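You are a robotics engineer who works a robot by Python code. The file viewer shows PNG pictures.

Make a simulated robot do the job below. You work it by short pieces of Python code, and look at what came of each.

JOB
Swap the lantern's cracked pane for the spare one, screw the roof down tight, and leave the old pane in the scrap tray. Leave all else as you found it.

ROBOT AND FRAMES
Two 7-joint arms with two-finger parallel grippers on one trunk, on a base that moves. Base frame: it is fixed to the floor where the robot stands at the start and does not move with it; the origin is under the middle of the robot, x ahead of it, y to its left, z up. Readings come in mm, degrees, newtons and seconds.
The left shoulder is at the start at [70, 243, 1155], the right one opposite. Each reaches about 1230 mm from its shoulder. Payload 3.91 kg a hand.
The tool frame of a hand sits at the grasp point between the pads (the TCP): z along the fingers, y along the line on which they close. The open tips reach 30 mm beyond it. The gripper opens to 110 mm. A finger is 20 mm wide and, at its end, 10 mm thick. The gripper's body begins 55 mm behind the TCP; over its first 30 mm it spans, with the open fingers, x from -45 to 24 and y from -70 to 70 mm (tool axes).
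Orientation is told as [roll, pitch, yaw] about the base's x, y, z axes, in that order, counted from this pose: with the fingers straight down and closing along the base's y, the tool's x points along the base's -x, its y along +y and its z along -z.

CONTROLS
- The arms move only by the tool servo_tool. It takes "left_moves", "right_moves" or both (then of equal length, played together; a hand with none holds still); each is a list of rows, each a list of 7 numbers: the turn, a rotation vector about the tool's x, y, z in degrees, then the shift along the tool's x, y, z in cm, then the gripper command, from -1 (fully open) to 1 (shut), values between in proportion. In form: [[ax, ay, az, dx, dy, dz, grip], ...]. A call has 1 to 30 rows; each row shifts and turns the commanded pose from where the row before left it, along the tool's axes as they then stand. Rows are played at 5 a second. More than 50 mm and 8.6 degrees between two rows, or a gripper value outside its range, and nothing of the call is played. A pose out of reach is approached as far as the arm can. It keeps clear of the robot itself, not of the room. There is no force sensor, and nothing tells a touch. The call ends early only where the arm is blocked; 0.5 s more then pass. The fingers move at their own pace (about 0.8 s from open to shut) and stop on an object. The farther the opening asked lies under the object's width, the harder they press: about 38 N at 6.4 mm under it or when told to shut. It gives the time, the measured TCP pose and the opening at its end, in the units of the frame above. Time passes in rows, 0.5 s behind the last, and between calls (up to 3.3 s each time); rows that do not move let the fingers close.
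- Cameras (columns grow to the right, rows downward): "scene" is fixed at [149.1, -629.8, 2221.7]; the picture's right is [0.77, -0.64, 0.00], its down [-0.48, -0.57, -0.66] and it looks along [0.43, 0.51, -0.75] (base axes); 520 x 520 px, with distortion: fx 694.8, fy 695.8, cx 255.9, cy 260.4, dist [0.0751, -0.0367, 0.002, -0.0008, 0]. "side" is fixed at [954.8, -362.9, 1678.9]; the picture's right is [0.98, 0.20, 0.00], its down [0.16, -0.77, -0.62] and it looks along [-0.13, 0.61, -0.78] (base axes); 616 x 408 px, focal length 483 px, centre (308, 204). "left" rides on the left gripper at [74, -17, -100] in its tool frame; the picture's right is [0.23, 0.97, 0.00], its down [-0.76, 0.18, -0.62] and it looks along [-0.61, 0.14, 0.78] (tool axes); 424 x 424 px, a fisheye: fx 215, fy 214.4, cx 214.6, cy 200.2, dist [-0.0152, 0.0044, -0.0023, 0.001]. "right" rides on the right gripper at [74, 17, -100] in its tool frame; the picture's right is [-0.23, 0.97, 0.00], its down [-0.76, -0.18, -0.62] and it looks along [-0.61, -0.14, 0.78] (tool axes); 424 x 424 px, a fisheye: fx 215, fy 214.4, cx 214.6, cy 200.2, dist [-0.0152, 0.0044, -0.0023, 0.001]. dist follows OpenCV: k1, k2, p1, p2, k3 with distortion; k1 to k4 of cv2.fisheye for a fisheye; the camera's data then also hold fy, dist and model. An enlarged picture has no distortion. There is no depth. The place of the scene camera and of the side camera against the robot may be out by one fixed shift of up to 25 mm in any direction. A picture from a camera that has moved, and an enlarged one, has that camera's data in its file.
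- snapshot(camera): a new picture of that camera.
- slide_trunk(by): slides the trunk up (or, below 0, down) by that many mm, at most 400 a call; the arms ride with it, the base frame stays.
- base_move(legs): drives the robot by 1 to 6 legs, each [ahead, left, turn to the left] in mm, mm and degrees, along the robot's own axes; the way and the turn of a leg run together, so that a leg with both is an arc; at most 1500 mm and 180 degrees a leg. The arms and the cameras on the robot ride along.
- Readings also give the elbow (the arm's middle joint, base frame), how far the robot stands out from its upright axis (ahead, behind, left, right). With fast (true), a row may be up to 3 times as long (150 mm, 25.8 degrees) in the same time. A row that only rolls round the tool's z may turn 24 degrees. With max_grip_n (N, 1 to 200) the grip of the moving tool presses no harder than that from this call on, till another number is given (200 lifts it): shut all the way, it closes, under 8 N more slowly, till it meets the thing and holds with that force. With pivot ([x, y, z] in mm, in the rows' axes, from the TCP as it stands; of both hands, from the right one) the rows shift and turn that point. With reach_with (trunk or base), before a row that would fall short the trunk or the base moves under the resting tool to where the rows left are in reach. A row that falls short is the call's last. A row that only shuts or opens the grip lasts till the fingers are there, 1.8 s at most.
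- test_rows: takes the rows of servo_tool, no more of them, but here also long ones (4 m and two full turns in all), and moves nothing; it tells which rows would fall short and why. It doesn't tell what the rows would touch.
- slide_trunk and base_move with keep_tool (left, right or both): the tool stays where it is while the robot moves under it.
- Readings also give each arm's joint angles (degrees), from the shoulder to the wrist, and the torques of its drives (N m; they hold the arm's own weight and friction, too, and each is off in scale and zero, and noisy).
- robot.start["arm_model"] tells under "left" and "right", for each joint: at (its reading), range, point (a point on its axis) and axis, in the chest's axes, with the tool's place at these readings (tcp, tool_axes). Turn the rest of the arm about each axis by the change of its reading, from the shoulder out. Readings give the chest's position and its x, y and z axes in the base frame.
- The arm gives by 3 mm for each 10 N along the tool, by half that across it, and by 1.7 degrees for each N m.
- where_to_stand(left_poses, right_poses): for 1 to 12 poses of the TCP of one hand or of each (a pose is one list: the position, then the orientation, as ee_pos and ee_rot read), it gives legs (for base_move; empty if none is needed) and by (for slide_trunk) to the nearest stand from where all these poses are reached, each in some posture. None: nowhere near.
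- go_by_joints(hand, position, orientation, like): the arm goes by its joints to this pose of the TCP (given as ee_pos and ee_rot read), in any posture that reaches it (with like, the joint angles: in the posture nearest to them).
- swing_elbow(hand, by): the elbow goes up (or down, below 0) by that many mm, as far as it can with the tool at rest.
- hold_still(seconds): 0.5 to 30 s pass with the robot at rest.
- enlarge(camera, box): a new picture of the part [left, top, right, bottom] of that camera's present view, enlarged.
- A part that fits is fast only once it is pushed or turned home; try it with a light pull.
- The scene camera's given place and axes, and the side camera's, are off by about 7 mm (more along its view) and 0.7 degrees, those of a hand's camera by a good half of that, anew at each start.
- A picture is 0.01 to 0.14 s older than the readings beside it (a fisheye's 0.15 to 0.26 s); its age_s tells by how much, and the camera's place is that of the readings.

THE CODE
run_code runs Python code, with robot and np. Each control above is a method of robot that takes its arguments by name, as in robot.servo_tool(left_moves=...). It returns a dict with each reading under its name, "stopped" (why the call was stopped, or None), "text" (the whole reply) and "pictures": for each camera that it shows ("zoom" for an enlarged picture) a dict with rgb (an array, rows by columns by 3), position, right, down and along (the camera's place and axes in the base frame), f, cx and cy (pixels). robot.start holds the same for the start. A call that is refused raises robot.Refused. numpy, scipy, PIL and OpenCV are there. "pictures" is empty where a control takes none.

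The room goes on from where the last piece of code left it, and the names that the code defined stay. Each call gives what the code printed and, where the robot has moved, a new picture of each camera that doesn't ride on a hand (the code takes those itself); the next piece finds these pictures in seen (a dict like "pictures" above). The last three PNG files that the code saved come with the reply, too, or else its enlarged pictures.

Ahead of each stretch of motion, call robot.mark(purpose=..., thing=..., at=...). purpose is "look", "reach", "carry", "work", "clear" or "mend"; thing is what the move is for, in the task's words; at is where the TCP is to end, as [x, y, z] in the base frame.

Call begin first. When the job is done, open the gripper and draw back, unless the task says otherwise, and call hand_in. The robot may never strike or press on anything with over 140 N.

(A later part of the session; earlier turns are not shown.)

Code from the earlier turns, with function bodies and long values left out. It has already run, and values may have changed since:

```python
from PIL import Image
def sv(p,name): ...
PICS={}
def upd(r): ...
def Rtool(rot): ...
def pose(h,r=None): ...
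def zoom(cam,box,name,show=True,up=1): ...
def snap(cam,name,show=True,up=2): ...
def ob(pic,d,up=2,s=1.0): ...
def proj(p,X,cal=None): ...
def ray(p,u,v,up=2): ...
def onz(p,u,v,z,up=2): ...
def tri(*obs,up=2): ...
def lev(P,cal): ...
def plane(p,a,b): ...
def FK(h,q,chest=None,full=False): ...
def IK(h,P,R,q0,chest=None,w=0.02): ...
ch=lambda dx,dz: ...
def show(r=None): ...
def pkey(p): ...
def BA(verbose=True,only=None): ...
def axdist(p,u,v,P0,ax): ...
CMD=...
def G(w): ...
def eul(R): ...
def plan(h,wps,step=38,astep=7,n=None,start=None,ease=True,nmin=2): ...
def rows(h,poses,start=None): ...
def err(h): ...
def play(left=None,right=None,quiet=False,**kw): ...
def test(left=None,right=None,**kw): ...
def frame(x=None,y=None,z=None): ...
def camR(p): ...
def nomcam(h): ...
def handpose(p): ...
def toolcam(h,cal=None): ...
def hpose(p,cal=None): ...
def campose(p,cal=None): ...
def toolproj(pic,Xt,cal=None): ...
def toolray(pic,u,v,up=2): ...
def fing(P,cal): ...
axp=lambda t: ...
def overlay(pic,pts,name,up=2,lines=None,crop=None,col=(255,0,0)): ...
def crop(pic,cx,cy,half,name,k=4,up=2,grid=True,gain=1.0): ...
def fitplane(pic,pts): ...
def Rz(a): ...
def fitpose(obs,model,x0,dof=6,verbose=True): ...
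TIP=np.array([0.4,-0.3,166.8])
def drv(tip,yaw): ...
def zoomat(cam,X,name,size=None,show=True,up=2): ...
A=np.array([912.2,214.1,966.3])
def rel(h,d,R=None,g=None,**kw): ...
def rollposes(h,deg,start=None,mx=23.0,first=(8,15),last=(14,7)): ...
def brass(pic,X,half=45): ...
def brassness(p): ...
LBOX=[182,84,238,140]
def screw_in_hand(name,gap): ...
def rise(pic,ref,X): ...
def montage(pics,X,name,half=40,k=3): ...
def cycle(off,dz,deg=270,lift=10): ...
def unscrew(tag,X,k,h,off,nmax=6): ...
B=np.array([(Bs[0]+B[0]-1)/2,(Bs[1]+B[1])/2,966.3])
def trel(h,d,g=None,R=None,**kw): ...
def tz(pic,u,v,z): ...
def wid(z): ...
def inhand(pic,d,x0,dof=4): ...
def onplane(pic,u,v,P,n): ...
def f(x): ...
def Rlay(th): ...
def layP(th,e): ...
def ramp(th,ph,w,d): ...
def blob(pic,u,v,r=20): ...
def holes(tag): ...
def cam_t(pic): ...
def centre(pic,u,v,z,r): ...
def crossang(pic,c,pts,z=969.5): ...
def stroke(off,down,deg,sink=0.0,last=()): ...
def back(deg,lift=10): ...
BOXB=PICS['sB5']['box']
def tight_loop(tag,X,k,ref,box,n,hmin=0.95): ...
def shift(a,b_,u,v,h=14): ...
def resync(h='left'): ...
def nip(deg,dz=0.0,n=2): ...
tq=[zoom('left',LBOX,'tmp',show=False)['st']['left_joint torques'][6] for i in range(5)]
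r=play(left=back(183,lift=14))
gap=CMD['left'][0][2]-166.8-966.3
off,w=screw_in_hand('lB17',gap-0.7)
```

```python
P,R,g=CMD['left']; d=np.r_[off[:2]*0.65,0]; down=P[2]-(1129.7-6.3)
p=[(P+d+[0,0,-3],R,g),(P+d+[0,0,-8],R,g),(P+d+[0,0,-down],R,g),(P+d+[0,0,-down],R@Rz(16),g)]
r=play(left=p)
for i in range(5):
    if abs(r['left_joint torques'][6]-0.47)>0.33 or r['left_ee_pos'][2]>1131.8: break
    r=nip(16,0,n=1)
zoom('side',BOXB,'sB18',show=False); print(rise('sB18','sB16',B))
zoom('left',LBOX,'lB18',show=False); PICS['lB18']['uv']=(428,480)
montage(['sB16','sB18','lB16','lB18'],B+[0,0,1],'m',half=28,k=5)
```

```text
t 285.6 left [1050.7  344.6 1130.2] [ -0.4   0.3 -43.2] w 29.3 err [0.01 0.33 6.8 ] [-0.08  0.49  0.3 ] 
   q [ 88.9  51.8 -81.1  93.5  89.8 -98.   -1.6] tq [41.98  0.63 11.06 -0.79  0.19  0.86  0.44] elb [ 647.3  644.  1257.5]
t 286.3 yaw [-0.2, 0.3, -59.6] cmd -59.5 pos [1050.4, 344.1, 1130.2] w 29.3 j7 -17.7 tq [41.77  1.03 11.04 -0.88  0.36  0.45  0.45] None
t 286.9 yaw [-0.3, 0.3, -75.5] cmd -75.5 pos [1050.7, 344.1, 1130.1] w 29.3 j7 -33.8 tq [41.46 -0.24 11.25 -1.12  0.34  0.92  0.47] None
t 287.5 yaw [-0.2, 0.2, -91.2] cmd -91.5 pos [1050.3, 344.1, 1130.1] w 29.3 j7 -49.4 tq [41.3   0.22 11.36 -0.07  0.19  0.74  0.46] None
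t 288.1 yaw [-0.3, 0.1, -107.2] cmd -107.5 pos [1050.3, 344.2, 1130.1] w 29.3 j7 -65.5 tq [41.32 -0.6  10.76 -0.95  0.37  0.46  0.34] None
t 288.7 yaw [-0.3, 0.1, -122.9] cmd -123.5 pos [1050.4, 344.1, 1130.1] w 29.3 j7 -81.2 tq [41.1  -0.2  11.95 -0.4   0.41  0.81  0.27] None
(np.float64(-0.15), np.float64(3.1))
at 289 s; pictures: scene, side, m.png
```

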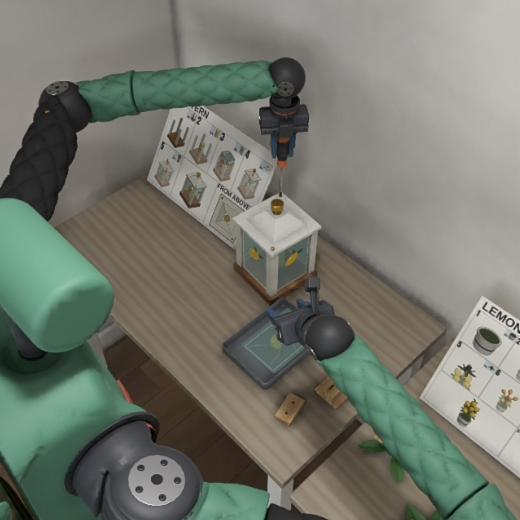

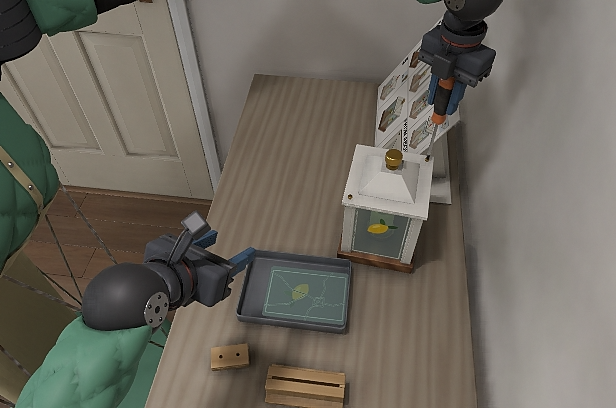

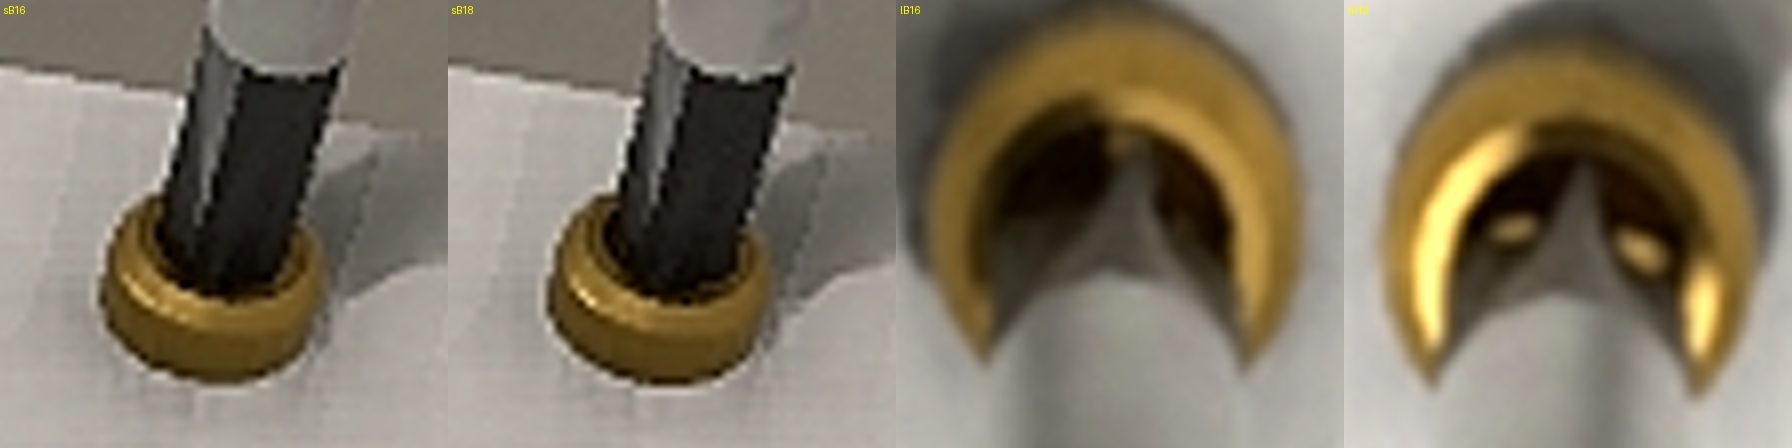

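```python
prev=0.27; pics=[]
for i in range(3):
    r=nip(12,-1.5 if i==0 else 0,n=2 if i==0 else 1); t7=r['left_joint torques'][6]
    nm='lB19%d'%i; zoom('left',LBOX,nm,show=False); PICS[nm]['uv']=(428,480); zoom('side',BOXB,'sB19%d'%i,show=False); pics+=[nm,'sB19%d'%i]
    if t7<-0.2 or t7>prev+0.1 or r['left_ee_pos'][2]>1131.5 or r['stopped']: break
    prev=t7
montage(['lB18','sB18']+pics,B+[0,0,1],'m',half=28,k=5)
```

```text
t 289.5 yaw [-0.1, -0.1, -134.7] cmd -135.5 pos [1050.2, 344.4, 1130.1] w 29.3 j7 -93.0 tq [38.81 -1.49  9.49 -0.55  0.26  0.68  0.17] None
t 290.1 yaw [-0.3, 0.0, -146.6] cmd -147.5 pos [1050.4, 344.2, 1130.1] w 29.3 j7 -104.8 tq [39.65 -0.91 10.07  0.13  0.27  0.56  0.16] None
t 290.7 yaw [-0.3, -0.2, -158.4] cmd -159.5 pos [1050.9, 344.5, 1130.1] w 29.3 j7 -116.8 tq [40.69 -0.75  9.75  0.11  0.35  0.7  -0.1 ] None
at 291 s; pictures: scene, side, m.png
```

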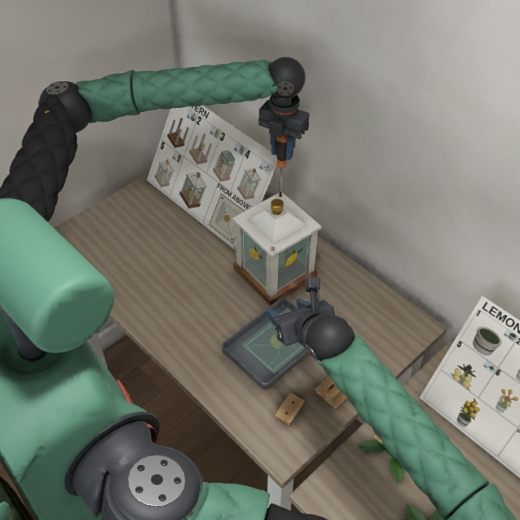

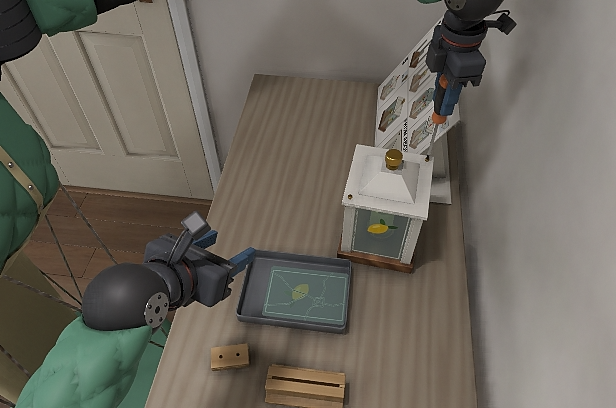

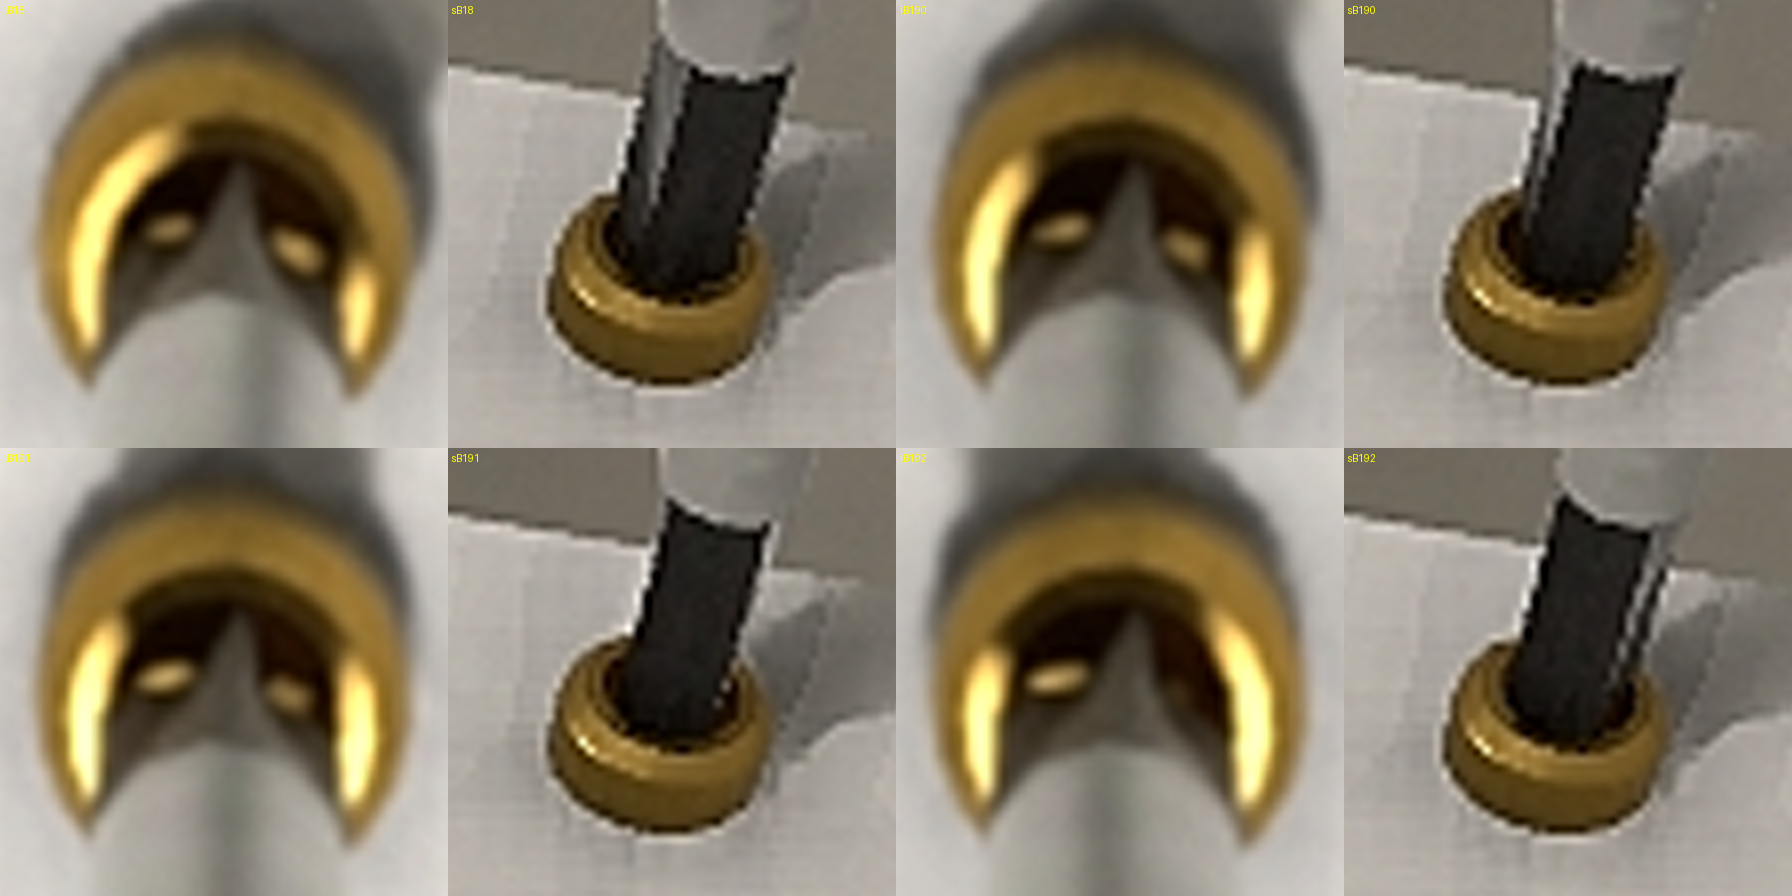

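```python
r=nip(12,0,n=2)
zoom('left',LBOX,'lB20',show=False); PICS['lB20']['uv']=(428,480); zoom('side',BOXB,'sB20',show=False)
montage(['lB192','sB192','lB20','sB20'],B+[0,0,1],'m',half=28,k=5)
zoom('side',[345,150,448,238],'sX8',show=False); zoom('scene',[228,185,328,285],'cX8',show=False)
for nm,(u,v) in dict(roofFL=(112,500),roofFR=(900,640),lemon=(440,730),knob=(590,100),screwA=(186,436)).items(): print(nm,shift('sX7','sX8',u,v))
for nm,(u,v) in dict(roofN=(455,740),roofL=(50,350),roofR=(968,435),base=(60,830),baseR=(925,915)).items(): print(nm,shift('cX7','cX8',u,v))
```

```text
t 291.4 yaw [-0.2, -0.1, -170.2] cmd -171.5 pos [1050.7, 344.1, 1130.1] w 29.3 j7 -128.6 tq [39.05 -1.45  9.85 -0.13  0.38  0.53 -0.07] None
roofFL [-0.02 -0.03  1.  ]
roofFR [-0.08 -0.09  1.  ]
lemon [-0.11  0.27  1.  ]
knob [0.25 0.   1.  ]
screwA [-0.05 -0.18  1.  ]
roofN [-0.26 -0.07  1.  ]
roofL [-0.01  0.1   0.99]
roofR [-0.09  0.04  1.  ]
base [-0.03  0.12  1.  ]
baseR [0.02 0.01 1.  ]
at 291 s; pictures: scene, side, m.png
```

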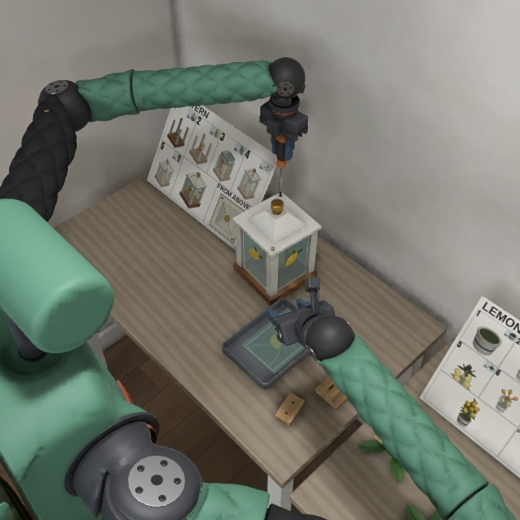

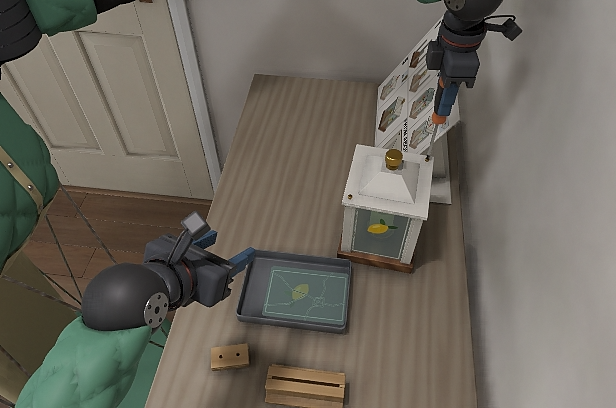

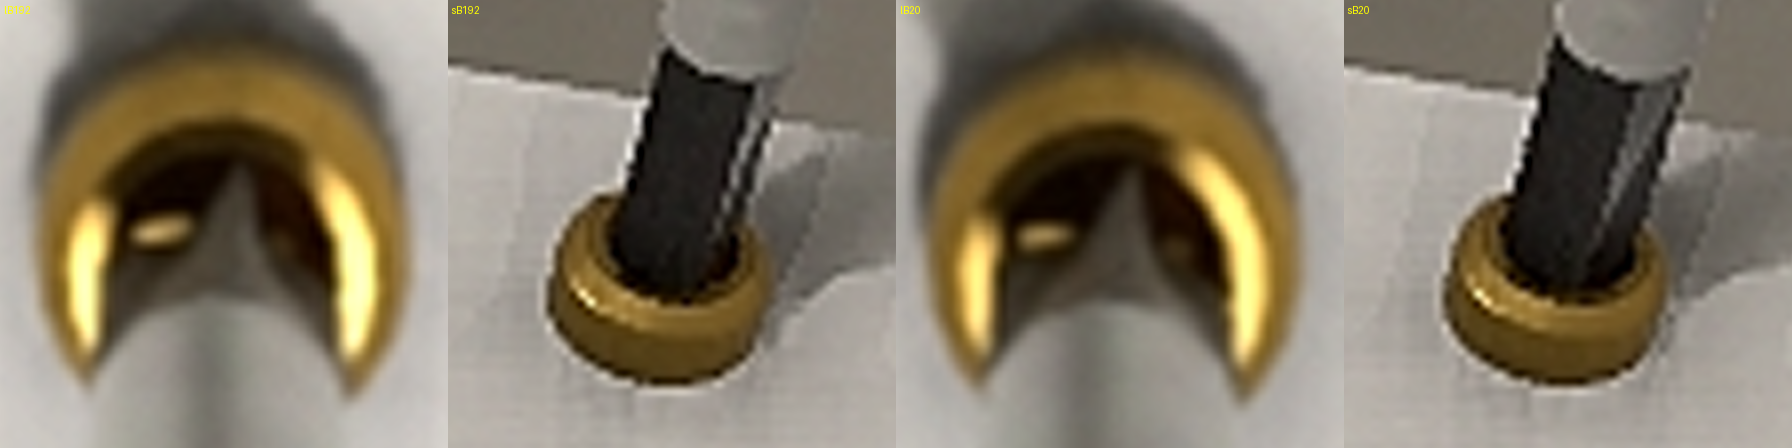

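```python
from scipy.ndimage import map_coordinates
def lowedge(pic,X):
    a=PICS[pic]['rgb'].astype(float); u,v=proj(pic,X); u=int(round(u)); v=int(round(v))
    bl=a[...,2]  # blue: brass is dark, roof is light
    out=[]
    for x in range(u-7,u+5):
        col=bl[v+8:v+24,x]; bg=np.median(col[-4:]); fg=np.min(col)
        t=np.clip((bg-col)/(bg-fg),-0.3,1)
        i=np.max(np.nonzero(t>0.5)[0]); out.append(v+8+i+(t[i]-0.5)/(t[i]-t[i+1]))
    k=(proj(pic,X+[0,0,1])-proj(pic,X))[1]
    return np.mean(out)/k
e0=lowedge('sB0',B)
for k in ['sB0','sB1','sB13','sB14','sB15','sB16','sB17','sB18','sB190','sB191','sB192','sB20']: print(k,round(lowedge(k,B)-e0,3))
print([(k,p['box'],p['st']['time']) for k,p in PICS.items() if p.get('cam') in('side','scene') and 'box' in p and 30<p['st']['time']<140 and k[1:].isdigit()])
```

```text
sB0 0.0
sB1 0.461
sB13 0.477
sB14 0.34
sB15 0.137
sB16 0.11
sB17 0.115
sB18 -0.02
sB190 -0.021
sB191 -0.025
sB192 -0.023
sB20 -0.026
[('c11', [150, 190, 300, 340], 30.2), ('s12', [325, 138, 460, 228], 30.2), ('s13', [320, 195, 445, 278], 30.2), ('s14', [np.int64(299), np.float64(163.0), np.int64(402), np.float64(231.2207792207792)], 33.9), ('c12', [np.int64(229), np.int64(205), np.int64(316), np.int64(292)], 33.9), ('s15', [np.int64(298), np.float64(163.0), np.int64(401), np.float64(231.2207792207792)], 35.1), ('s16', [np.int64(298), np.float64(163.0), np.int64(401), np.float64(231.2207792207792)], 38.5), ('s17', [np.int64(298), np.float64(163.0), np.int64(401), np.float64(231.2207792207792)], 41.8), ('s18', [np.int64(298), np.float64(163.0), np.int64(401), np.float64(231.2207792207792)], 113.5), ('s19', [np.int64(298), np.float64(163.0), np.int64(401), np.float64(231.2207792207792)], 116.7), ('c13', [np.int64(229), np.int64(205), np.int64(316), np.int64(292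)], 116.7), ('c14', [np.int64(229), np.int64(205), np.int64(316), np.int64(292)], 119.8), ('c15', [np.int64(250), np.int64(359), np.int64(337), np.int64(446)], 123.5), ('s20', [np.int64(186), np.float64(321.0), np.int64(289), np.float64(389.2207792207792)], 123.5), ('c16', [np.int64(250), np.int64(359), np.int64(337), np.int64(446)], 127.3), ('s21', [np.int64(376), np.float64(125.0), np.int64(479), np.float64(193.2207792207792)], 131.7), ('s22', [np.int64(376), np.float64(125.0), np.int64(479), np.float64(193.2207792207792)], 134.3)]
at 291 s; pictures: none, as the robot has not moved
```

```python
def outline(pic,X,h):
    a=PICS[pic]['rgb'].astype(float)[...,2]; c=proj(pic,X+[0,0,h-1.2]); k=proj(pic,X+[0,0,1])-proj(pic,X)
    out=[]
    for ang in np.radians(np.r_[np.arange(200,250,5)]):
        d=np.array([np.cos(ang),np.sin(ang)]); rs=np.arange(8,20,0.25); s=map_coordinates(a,[c[1]+d[1]*rs,c[0]+d[0]*rs],order=1)
        bg=np.median(s[-8:]); fg=np.median(s[:8]); t=(bg-s)/(bg-fg); i=np.max(np.nonzero(t>0.5)[0]); 
        out.append(rs[i]+0.25*(t[i]-0.5)/(t[i]-t[i+1]))
    return np.array(out)
def hfit(pic,ref,X,h0):
    r0=outline(ref,X,0); hs=np.arange(h0-0.6,h0+0.6,0.02); e=[np.mean(outline(pic,X,h)-r0) for h in hs]
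    return round(float(np.interp(0,np.array(e)[::-1],hs[::-1])),2)
print([hfit('sB%d'%k,'sB0',B,0.6*k) for k in range(1,6)])
print([(k,hfit(k,'sB0',B,h)) for k,h in (('sB12',1.2),('sB13',0.7),('sB14',0.4),('sB17',0.1),('sB20',0))])
print([k for k in PICS if k.startswith('sA')])
print([hfit(k,'s14',A,h) if PICS[k]['box']==PICS['s14']['box'] else None for k,h in (('s17',0.2),)])
print([(k,hfit(k,'s15',A,h)) for k,h in (('s16',0.6),('s17',0.6),('sA2',1.2),('sA3',1.8),('sA4',2.4),('sA5',3.0),('sA6',3.4),('sA7',3.5)) if k in PICS])
```

```text
Traceback (most recent call last):
  File "code140", line 12, in <module>
    print([hfit('sB%d'%k,'sB0',B,0.6*k) for k in range(1,6)])
           ~~~~^^^^^^^^^^^^^^^^^^^^^^^^
  File "code140", line 10, in hfit
    r0=outline(ref,X,0); hs=np.arange(h0-0.6,h0+0.6,0.02); e=[np.mean(outline(pic,X,h)-r0) for h in hs]
                                                                      ~~~~~~~^^^^^^^^^
  File "code140", line 7, in outline
    out.append(rs[i]+0.25*(t[i]-0.5)/(t[i]-t[i+1]))
                                           ~^^^^^
IndexError: index 48 is out of bounds for axis 0 with size 48
at 291 s; pictures: none, as the robot has not moved
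```

```python
def outline(pic,X,h):
    a=PICS[pic]['rgb'].astype(float)[...,2]; c=proj(pic,X+[0,0,h-1.2])
    out=[]
    for ang in np.radians(np.r_[np.arange(205,250,5)]):
        d=np.array([np.cos(ang),np.sin(ang)]); rs=np.arange(8,17,0.25); s=map_coordinates(a,[c[1]+d[1]*rs,c[0]+d[0]*rs],order=1)
        t=np.clip((130-s)/90,0,1); out.append(8+0.25*t.sum())
    return np.array(out)
print([hfit('sB%d'%k,'sB0',B,0.6*k) for k in range(1,6)])
print([(k,hfit(k,'sB0',B,h)) for k,h in (('sB12',1.2),('sB13',0.7),('sB14',0.4),('sB17',0.1),('sB20',0))])
print([k for k in PICS if k.startswith('sA')])
print([(k,hfit(k,'s15',A,h)) for k,h in (('s16',0.2),('s17',0.2),('sA1',0.8),('sA2',1.4),('sA3',2.0),('sA4',2.6),('sA5',3.0),('sA6',3.4),('sA7',3.5)) if k in PICS])
```

```text
[0.57, 1.12, 1.79, 2.29, 2.92]
[('sB12', 1.15), ('sB13', 1.16), ('sB14', 0.64), ('sB17', -0.03), ('sB20', 0.13)]
['sA1', 'sA2', 'sA3', 'sA4', 'sA5', 'sA6', 'sA7', 'sAa']
[('s16', 0.57), ('s17', -0.4), ('sA1', 0.2), ('sA2', 0.8), ('sA3', 1.4), ('sA4', 2.0), ('sA5', 2.4), ('sA6', 2.8), ('sA7', 2.9)]
at 291 s; pictures: none, as the robot has not moved
```

```python
for i in range(2):
    r=nip(11,0,n=2); t7=r['left_joint torques'][6]
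    if t7<-0.35 or r['left_ee_pos'][2]>1131.2 or r['stopped']: break
zoom('left',LBOX,'lB21',show=False); PICS['lB21']['uv']=(428,480); zoom('side',BOXB,'sB21',show=False)
montage(['lB20','sB20','lB21','sB21'],B+[0,0,1],'m',half=28,k=5)
zoom('side',[345,150,448,238],'sX9',show=False)
for nm,(u,v) in dict(roofFL=(112,500),roofFR=(900,640),lemon=(440,730),knob=(590,100),screwA=(186,436)).items(): print(nm,shift('sX7','sX9',u,v))
```

```text
t 292.1 yaw [0.0, -0.3, 178.4] cmd 177.5 pos [1051.2, 344.1, 1129.7] w 28.9 j7 -139.8 tq [40.47 -0.41  9.41 -0.18  0.5   0.61  0.11] None
t 292.9 yaw [0.1, 0.2, 168.0] cmd 166.5 pos [1051.5, 344.2, 1128.3] w 28.7 j7 -150.3 tq [39.66 -0.47 10.35  0.09  0.34  0.52 -0.25] None
roofFL [-0.03 -0.02  1.  ]
roofFR [-0.19 -0.09  1.  ]
lemon [-0.18  0.29  1.  ]
knob [ 0.27 -0.02  1.  ]
screwA [-0.05 -0.13  1.  ]
at 293 s; pictures: scene, side, m.png
```

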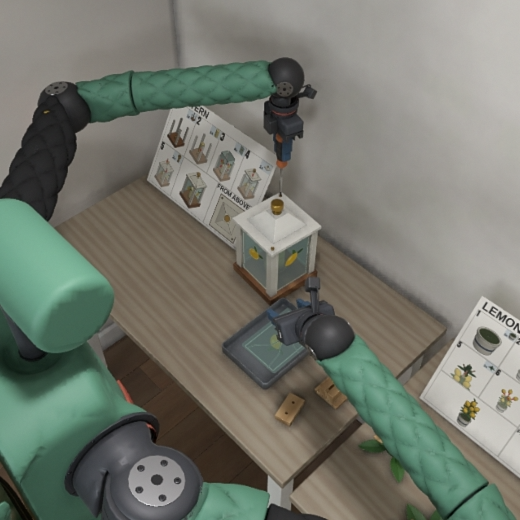

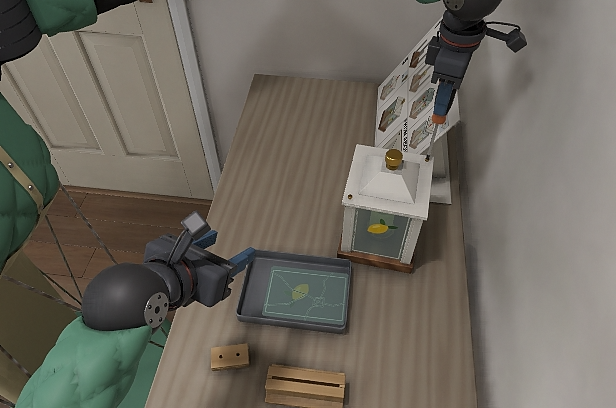

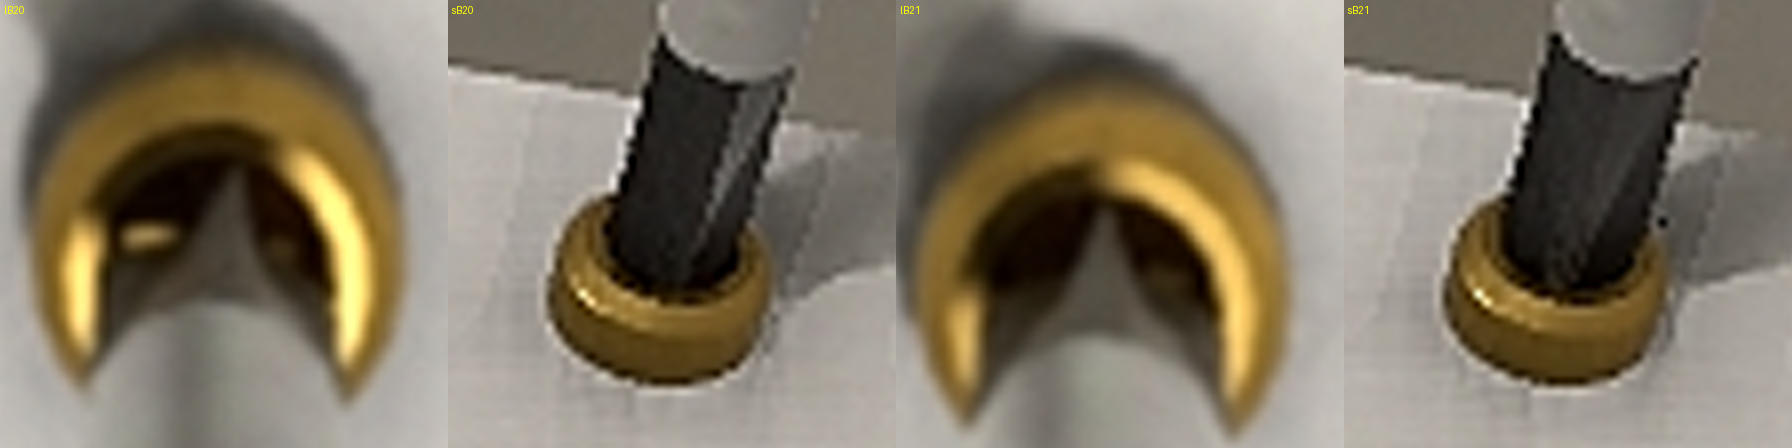

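```python
robot.mark(purpose="reach",thing="roof screw",at=[912,214,1142])
P,R,g=CMD['left']; R1=R@Rz(-1.5)
p1=[(P+[0,0,4],R1,g),(P+[0,0,12],R1,g),(P+[0,0,24],R1,g)]
r=play(left=p1+[p1[-1]])
resync()
zoom('left',LBOX,'lB22',show=False); PICS['lB22']['uv']=(428,480); zoom('side',BOXB,'sB22',show=False)
o=Image.new('RGB',(640*3,640))
o.paste(crop('lB17',428,490,40,None,k=8,gain=1.3),(0,0)); o.paste(crop('lB22',428,490,40,None,k=8,gain=1.3),(640,0)); u,v=(proj('sB22',B)+.5)*2; o.paste(crop('sB22',int(u),int(v)-10,40,None,k=8,gain=1.3),(1280,0)); o.save('m.png')
zoom('left',[130,40,330,240],'lB23',up=2)
```

```text
t 294.8 left [1050.7  345.3 1146.1] [ -0.2  -0.3 167.9] w 28.7 err [0.01 1.03 0.2 ] [ 0.26  0.25 -0.1 ] 
   q [  90.1   51.9  -80.9   93.7   90.3  -99.1 -150.3] tq [51.71 -0.24 17.89  0.3   0.45  0.46  0.43] elb [ 645.4  645.8 1264.9]
at 295 s; pictures: scene, side, m.png, lB23.png
```

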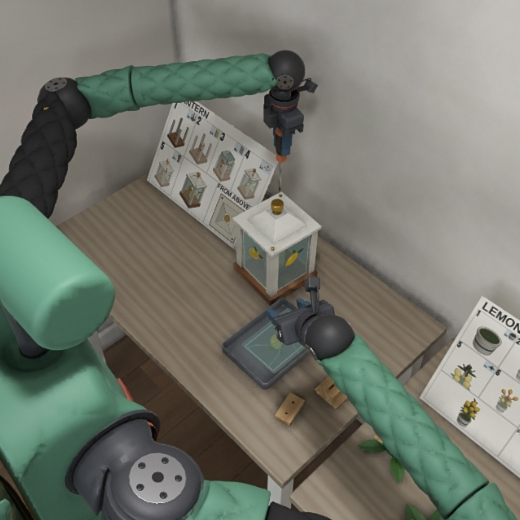

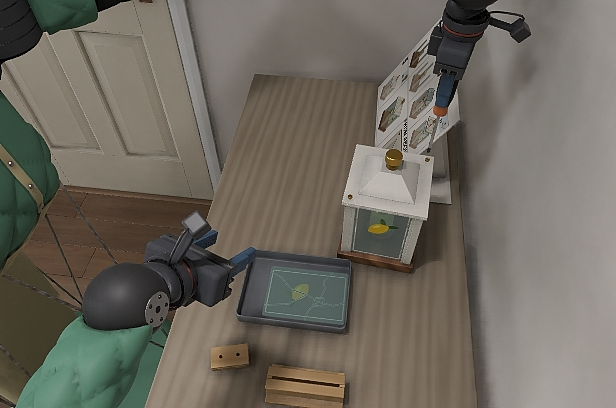

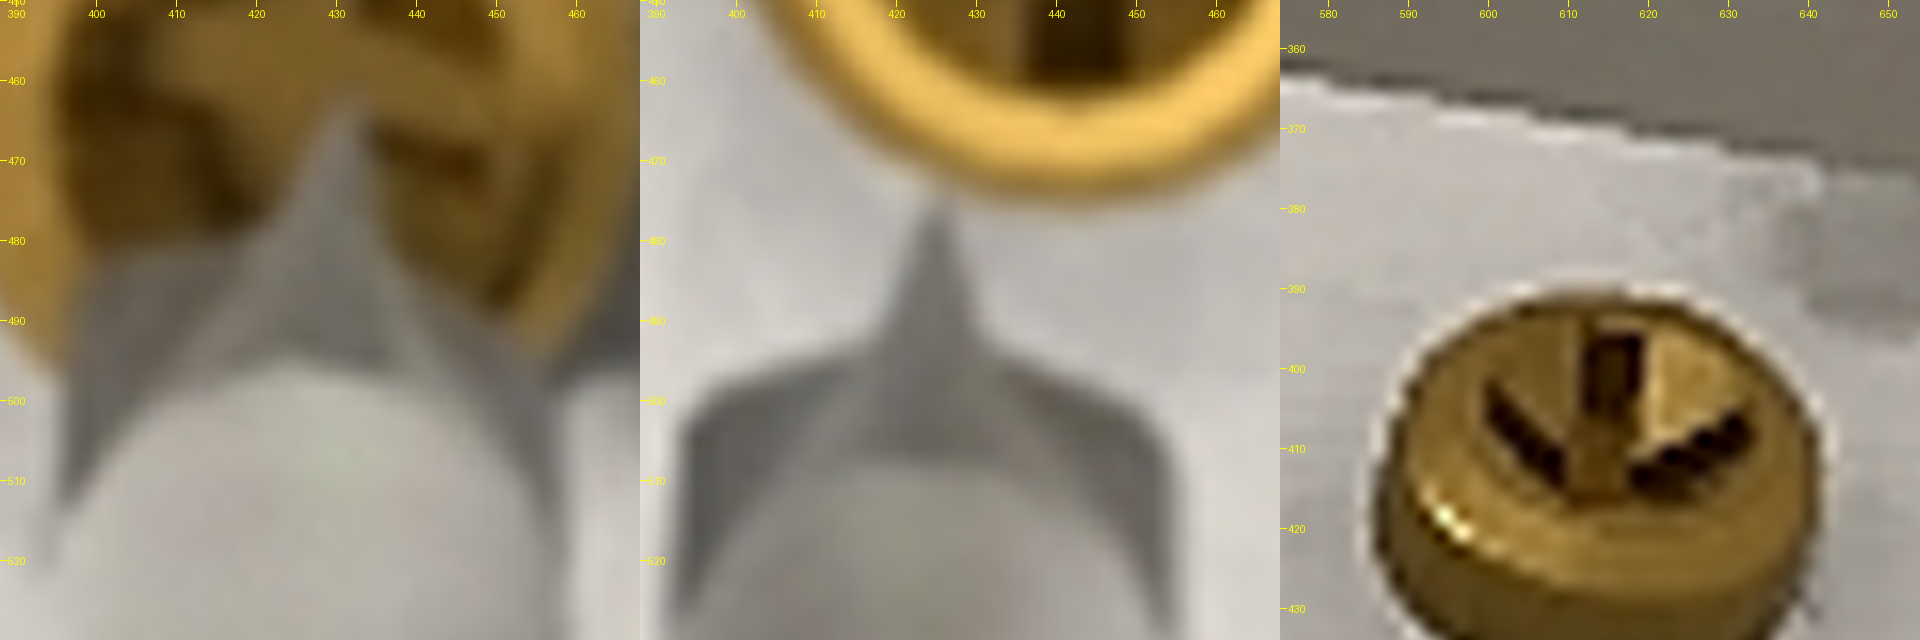

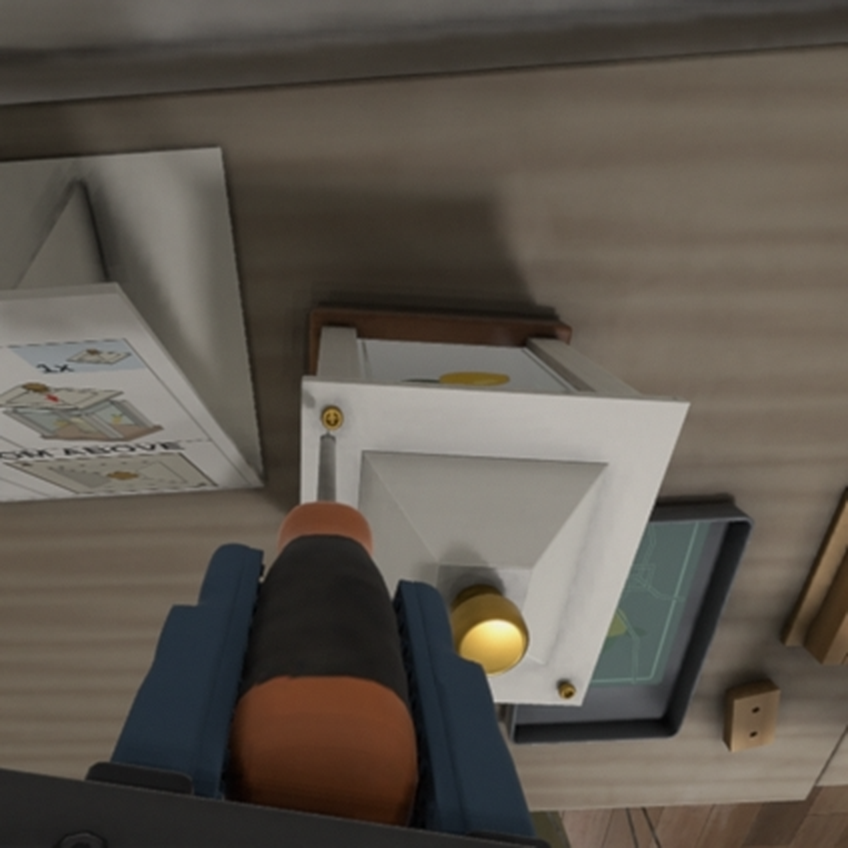

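```python
TIP0=TIP.copy()
a=tz('lB17',426.5,495,166.8-9); b2=tz('lB22',424,507.5,165.0-9); print(a,b2)
TIP=np.r_[TIP0[:2]+(b2-a)[:2],165.0]; print(TIP)
YA=79.0
Pa,Ra=drv([912.0,214.2,969.5+6.5],YA)
P,R,g=CMD['left']
tr=plan('left',[(P+[-4,-4,45],None,None),((981,279,1222),None,None),(Pa+[4,4,50],None,None)],n=12)
tot=((YA-eul(R)[2])%360); print(tot)
w=np.ones(12); w[0]=w[-1]=0.7; ang=np.cumsum(w)/w.sum()*tot
p=[(t[0],R@Rz(-a_),g) for t,a_ in zip(tr,ang)]
p+=[(Pa+[1,1,28],Ra,g),(Pa+[0,0,10],Ra,g),(Pa,Ra,g),(Pa,Ra,g)]
for q in p:
    t=q[0]+q[1]@TIP; print(np.round(t),round(np.hypot(t[0]-981,t[1]-279)),round(eul(q[1])[2]))
```

```text
[  1.23  -0.34 157.8 ] [  0.58  -0.42 156.  ]
[ -0.25  -0.38 165.  ]
271.00000000000006
[1050.  345.  991.] 96 -175
[1049.  344. 1010.] 94 -152
[1046.  341. 1028.] 89 -128
[1036.  331. 1039.] 76 -104
[1019.  315. 1048.] 52 -80
[ 999.  296. 1055.] 25 -56
[ 981.  279. 1057.] 0 -33
[ 965.  264. 1055.] 22 -9
[ 950.  249. 1050.] 44 15
[ 934.  234. 1040.] 65 39
[ 922.  223. 1031.] 81 62
[ 916.  218. 1026.] 89 79
[ 913.  215. 1004.] 93 79
[912. 214. 986.] 95 79
[912. 214. 976.] 95 79
[912. 214. 976.] 95 79
at 295 s; pictures: none, as the robot has not moved
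```

```python
r=play(left=p,fast=True)
resync()
BOXA=PICS['sA6']['box']
gap=CMD['left'][0][2]-TIP[2]-969.5
off,w=screw_in_hand('lA8',gap-0.5); print(gap,off,w)
zoom('side',BOXA,'sA8',show=False)
zoomat('scene',A,'cA8',size=30,show=False)
montage(['sA6','sA8','cA8','lA8'],A+[0,0,6],'m',half=60)
```

```text
t 299.1 left [ 910.7  215.  1140.7] [ 0.2  0.1 78.7] w 28.7 err [-0.88  0.97 -0.3 ] [-0.06  0.22 -0.3 ] 
   q [ 94.5  51.6 -86.5 115.1  95.3 -95.  142.6] tq [46.37 -2.84 17.   -2.68  0.36  0.39  0.43] elb [ 645.5  640.3 1287.1]
6.2000000000000455 [ 2.21 -0.29  0.  ] 44
at 299 s; pictures: scene, side, m.png
```

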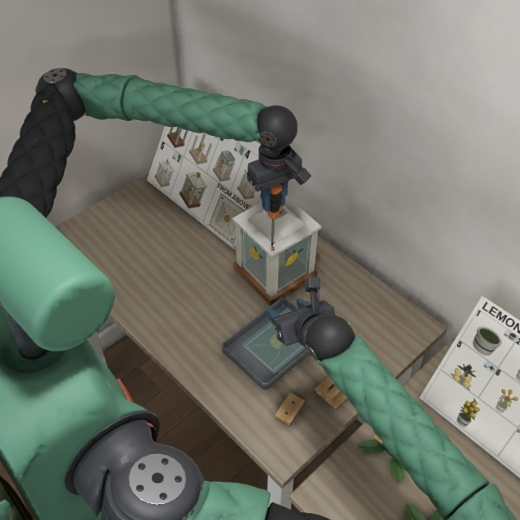

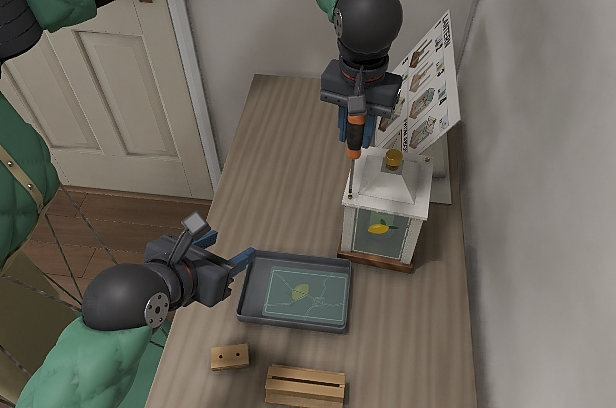

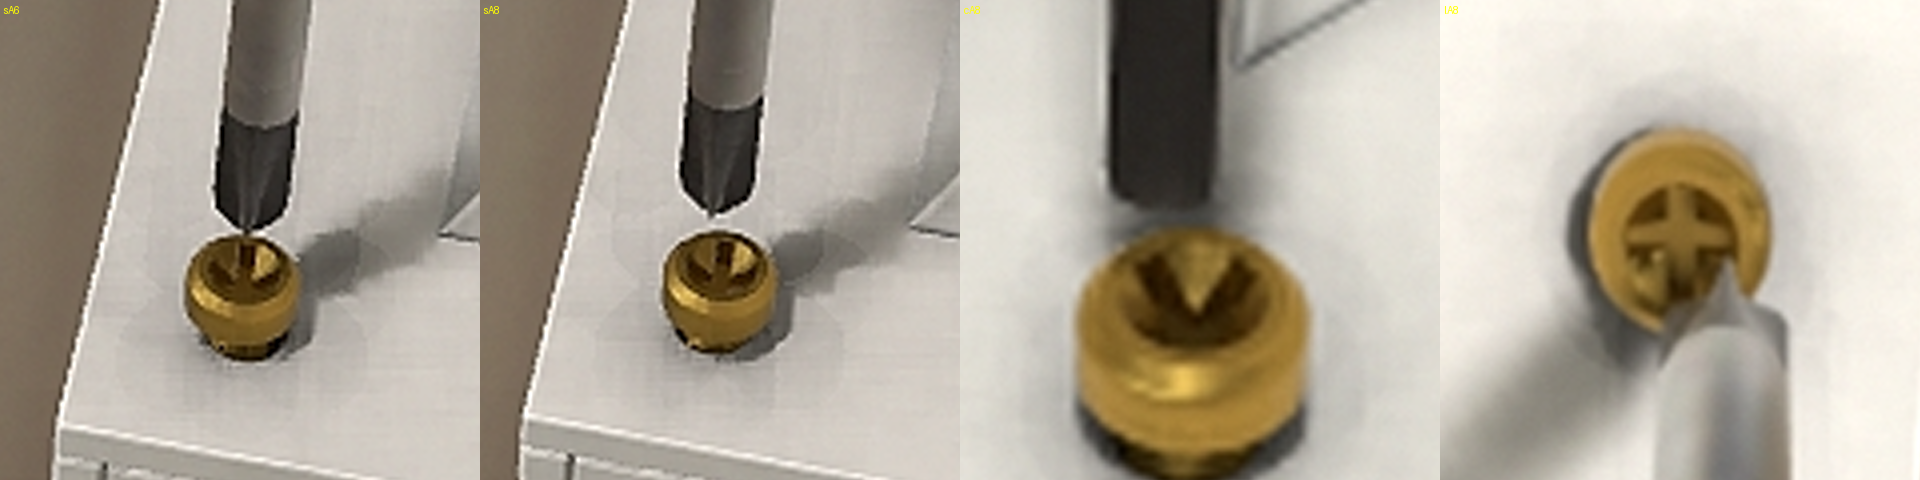

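```python
robot.mark(purpose="work",thing="roof screw",at=[912,214,1129])
P,R,g=CMD['left']; d=np.array([1.3,-0.3,0])
p=stroke(d,12.9,270,0.6)
p=[(P+d+[0,0,-3],R,g),(P+d+[0,0,-7.5],R,g)]+p[1:]
r=play(left=p)
zoom('side',BOXA,'sA9',show=False); print(rise('sA9','sA8',A+[0,0,3]),rise('sA9','s15',A))
montage(['s15','sA8','sA9'],A+[0,0,2],'m',half=28,k=5)
```

```text
t 302.7 left [ 912.3  213.8 1129.8] [ -0.1  -0.2 169.1] w 28.7 err [ 0.3 -0.9  2.6] [0.14 0.18 0.1 ] 
   q [  90.2   51.3  -82.4  115.    93.   -96.9 -127.1] tq [41.45 -0.72 13.47 -1.03  0.74  0.52  0.46] elb [ 650.8  641.8 1264.1]
(np.float64(-1.35), np.float64(12.6)) (np.float64(2.65), np.float64(2.7))
at 303 s; pictures: scene, side, m.png
```

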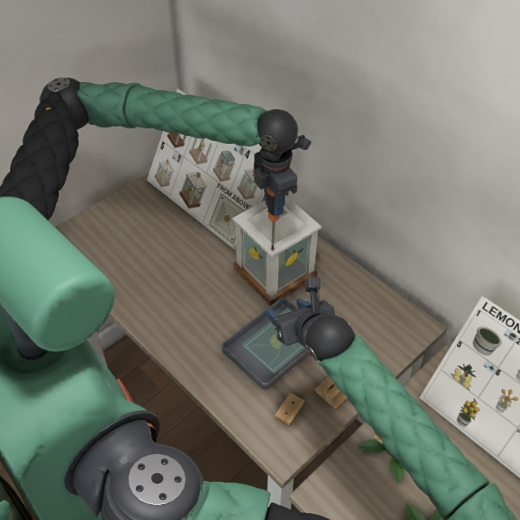

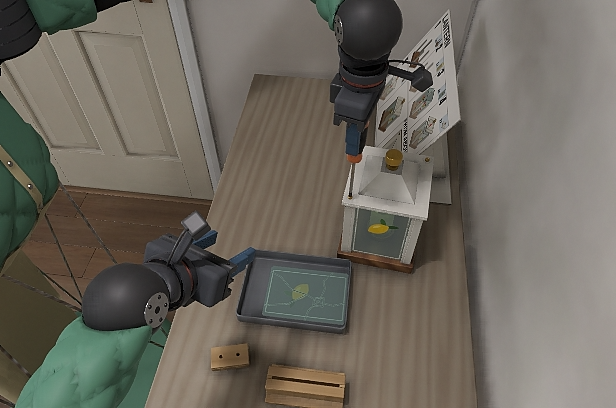

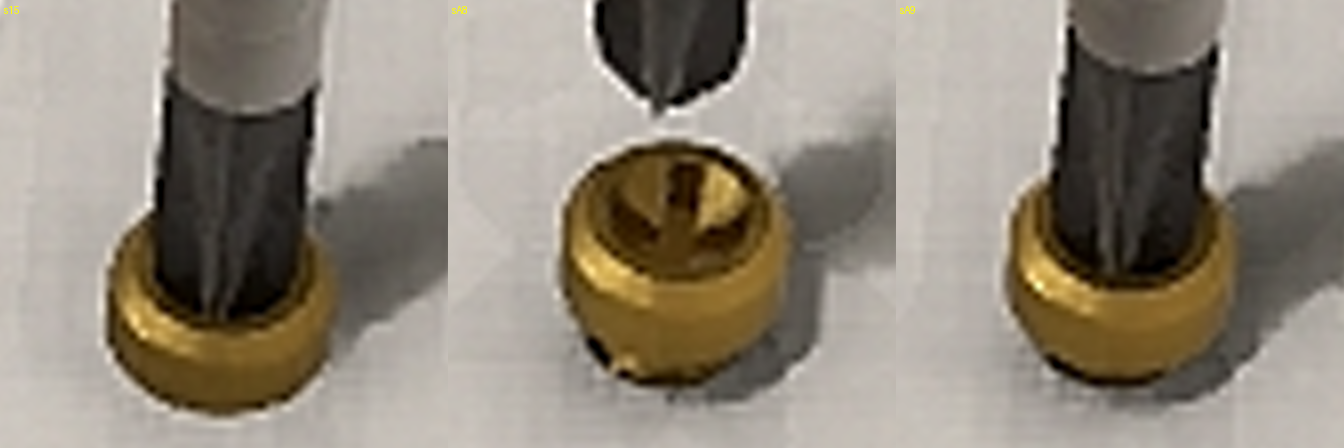

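```python
def run_down(k,h,n,zin,pre=3.8):
    pics=[]
    for i in range(n):
        r=play(left=back(273 if (i==0 and k==9) else 270,lift=11.5),quiet=True)
        if r['stopped']: break
        resync(); z=CMD['left'][0][2]; gap=z-(zin+h)-3.3
        off,w=screw_in_hand('lA%d'%(k+1),gap)
        if np.linalg.norm(off)>2.8 or gap<1: print('off',off,gap); break
        r=play(left=stroke(off*0.65,z-(zin+h-pre),270,0.6),quiet=True)
        k+=1; nm='sA%d'%k; zoom('side',BOXA,nm,show=False)
        d=rise(nm,'sA%d'%(k-1),A+[0,0,h]); hh=rise(nm,'s15',A)[0]; h-=0.6
        print(k,'gap',round(gap,1),'off',off,w,'step',d,'proud',hh,r['left_ee_pos'],r['left_ee_rot'],r['left_width'],np.array(r['left_joint torques']),'err',err('left')[0],r['stopped'])
        pics+=['lA%d'%k,nm]
        if r['stopped'] or d[0]>-0.4 or r['left_joint torques'][6]<0.3: break
    if pics: montage(pics[-8:],A+[0,0,1],'m',half=40)
    return k,h
kA,hA=run_down(9,2.65,3,1127.3)
```

```text
10 gap 6.4 off [-0.48  0.64  0.  ] 45 step (np.float64(-0.7), np.float64(3.2)) proud 1.9 [911.3, 213.1, 1130.3] [-0.2, 0.5, 172.1] 28.7 [38.66 -1.36 10.61 -1.45  0.86  0.33  0.41] err [-0.29 -2.42  4.75] None
11 gap 6.7 off [0.13 0.38 0.  ] 45 step (np.float64(-0.4), np.float64(3.0)) proud 1.45 [912.7, 213.4, 1130.5] [-0.2, -0.1, 172.2] 28.7 [37.93 -1.29 10.25 -0.96  0.2   0.58  0.53] err [ 1.62 -1.35  5.55] None
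12 gap 5.7 off [0.89 0.55 0.  ] 45 step (np.float64(-0.75), np.float64(2.7)) proud 0.7 [912.3, 214.8, 1129.9] [0.2, -0.1, 171.8] 28.7 [38.28 -3.71 10.44 -1.38  0.03  0.61  0.51] err [-0.58  1.34  5.55] None
at 323 s; pictures: scene, side, m.png
```

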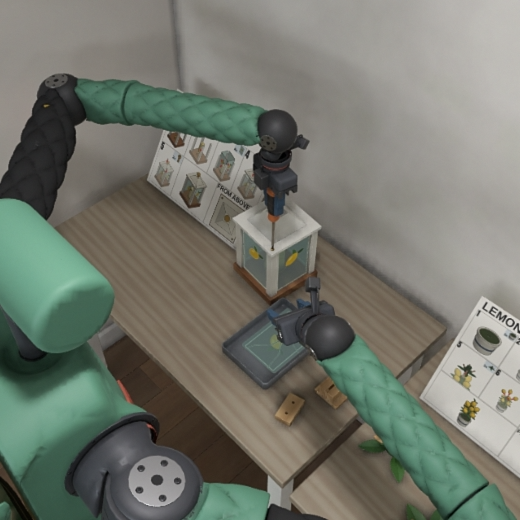

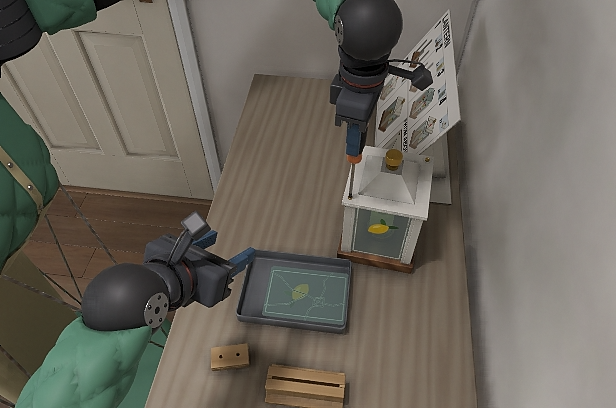

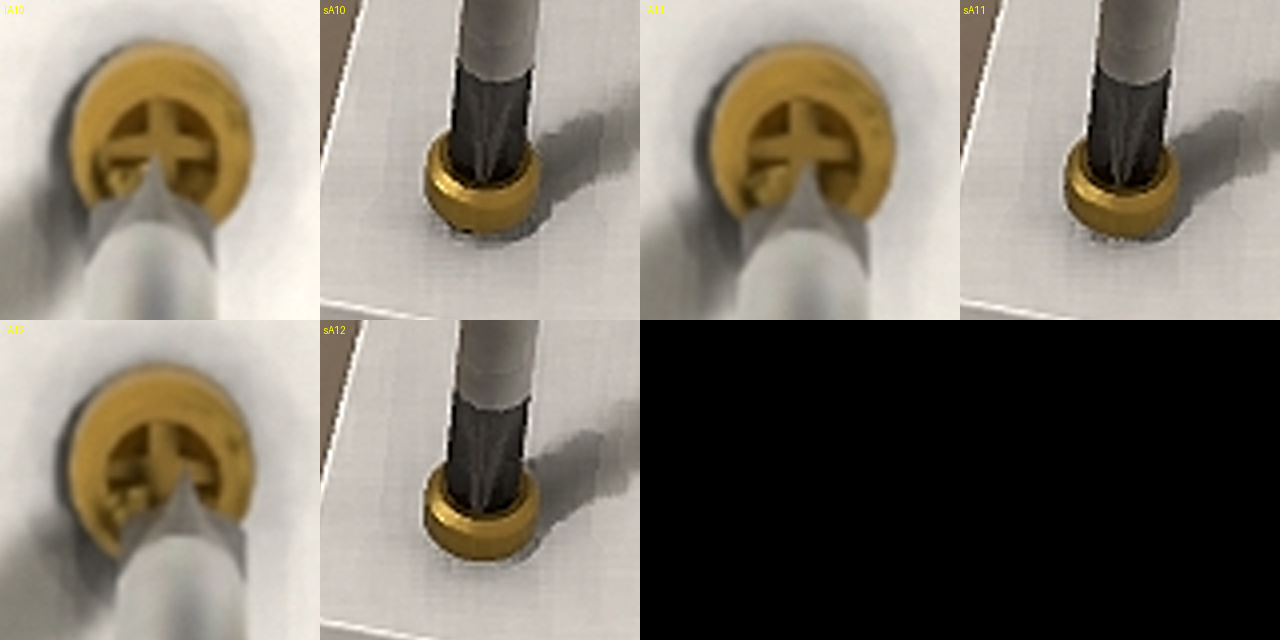

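```python
kA,hA=run_down(kA,hA,1,1128.6)
e0=lowedge('s15',A); print([(k,round(lowedge(k,A)-e0,2)) for k in ('s15','s16','s17','sA11','sA12','sA13')])
montage(['s15','sA12','sA13'],A+[0,0,2],'m2',half=28,k=5)
```

```text
13 gap 4.1 off [0.13 0.04 0.  ] 45 step (np.float64(-0.45), np.float64(2.1)) proud 0.2 [914.0, 214.4, 1128.0] [0.2, -0.4, 172.0] 28.7 [39.99 -2.31 12.03 -1.34  0.12  0.84  0.51] err [1.92 0.17 2.95] None
[('s15', np.float64(0.0)), ('s16', np.float64(0.48)), ('s17', np.float64(0.46)), ('sA11', np.float64(0.76)), ('sA12', np.float64(0.67)), ('sA13', np.float64(0.19))]
at 330 s; pictures: scene, side, m.png, m2.png
```

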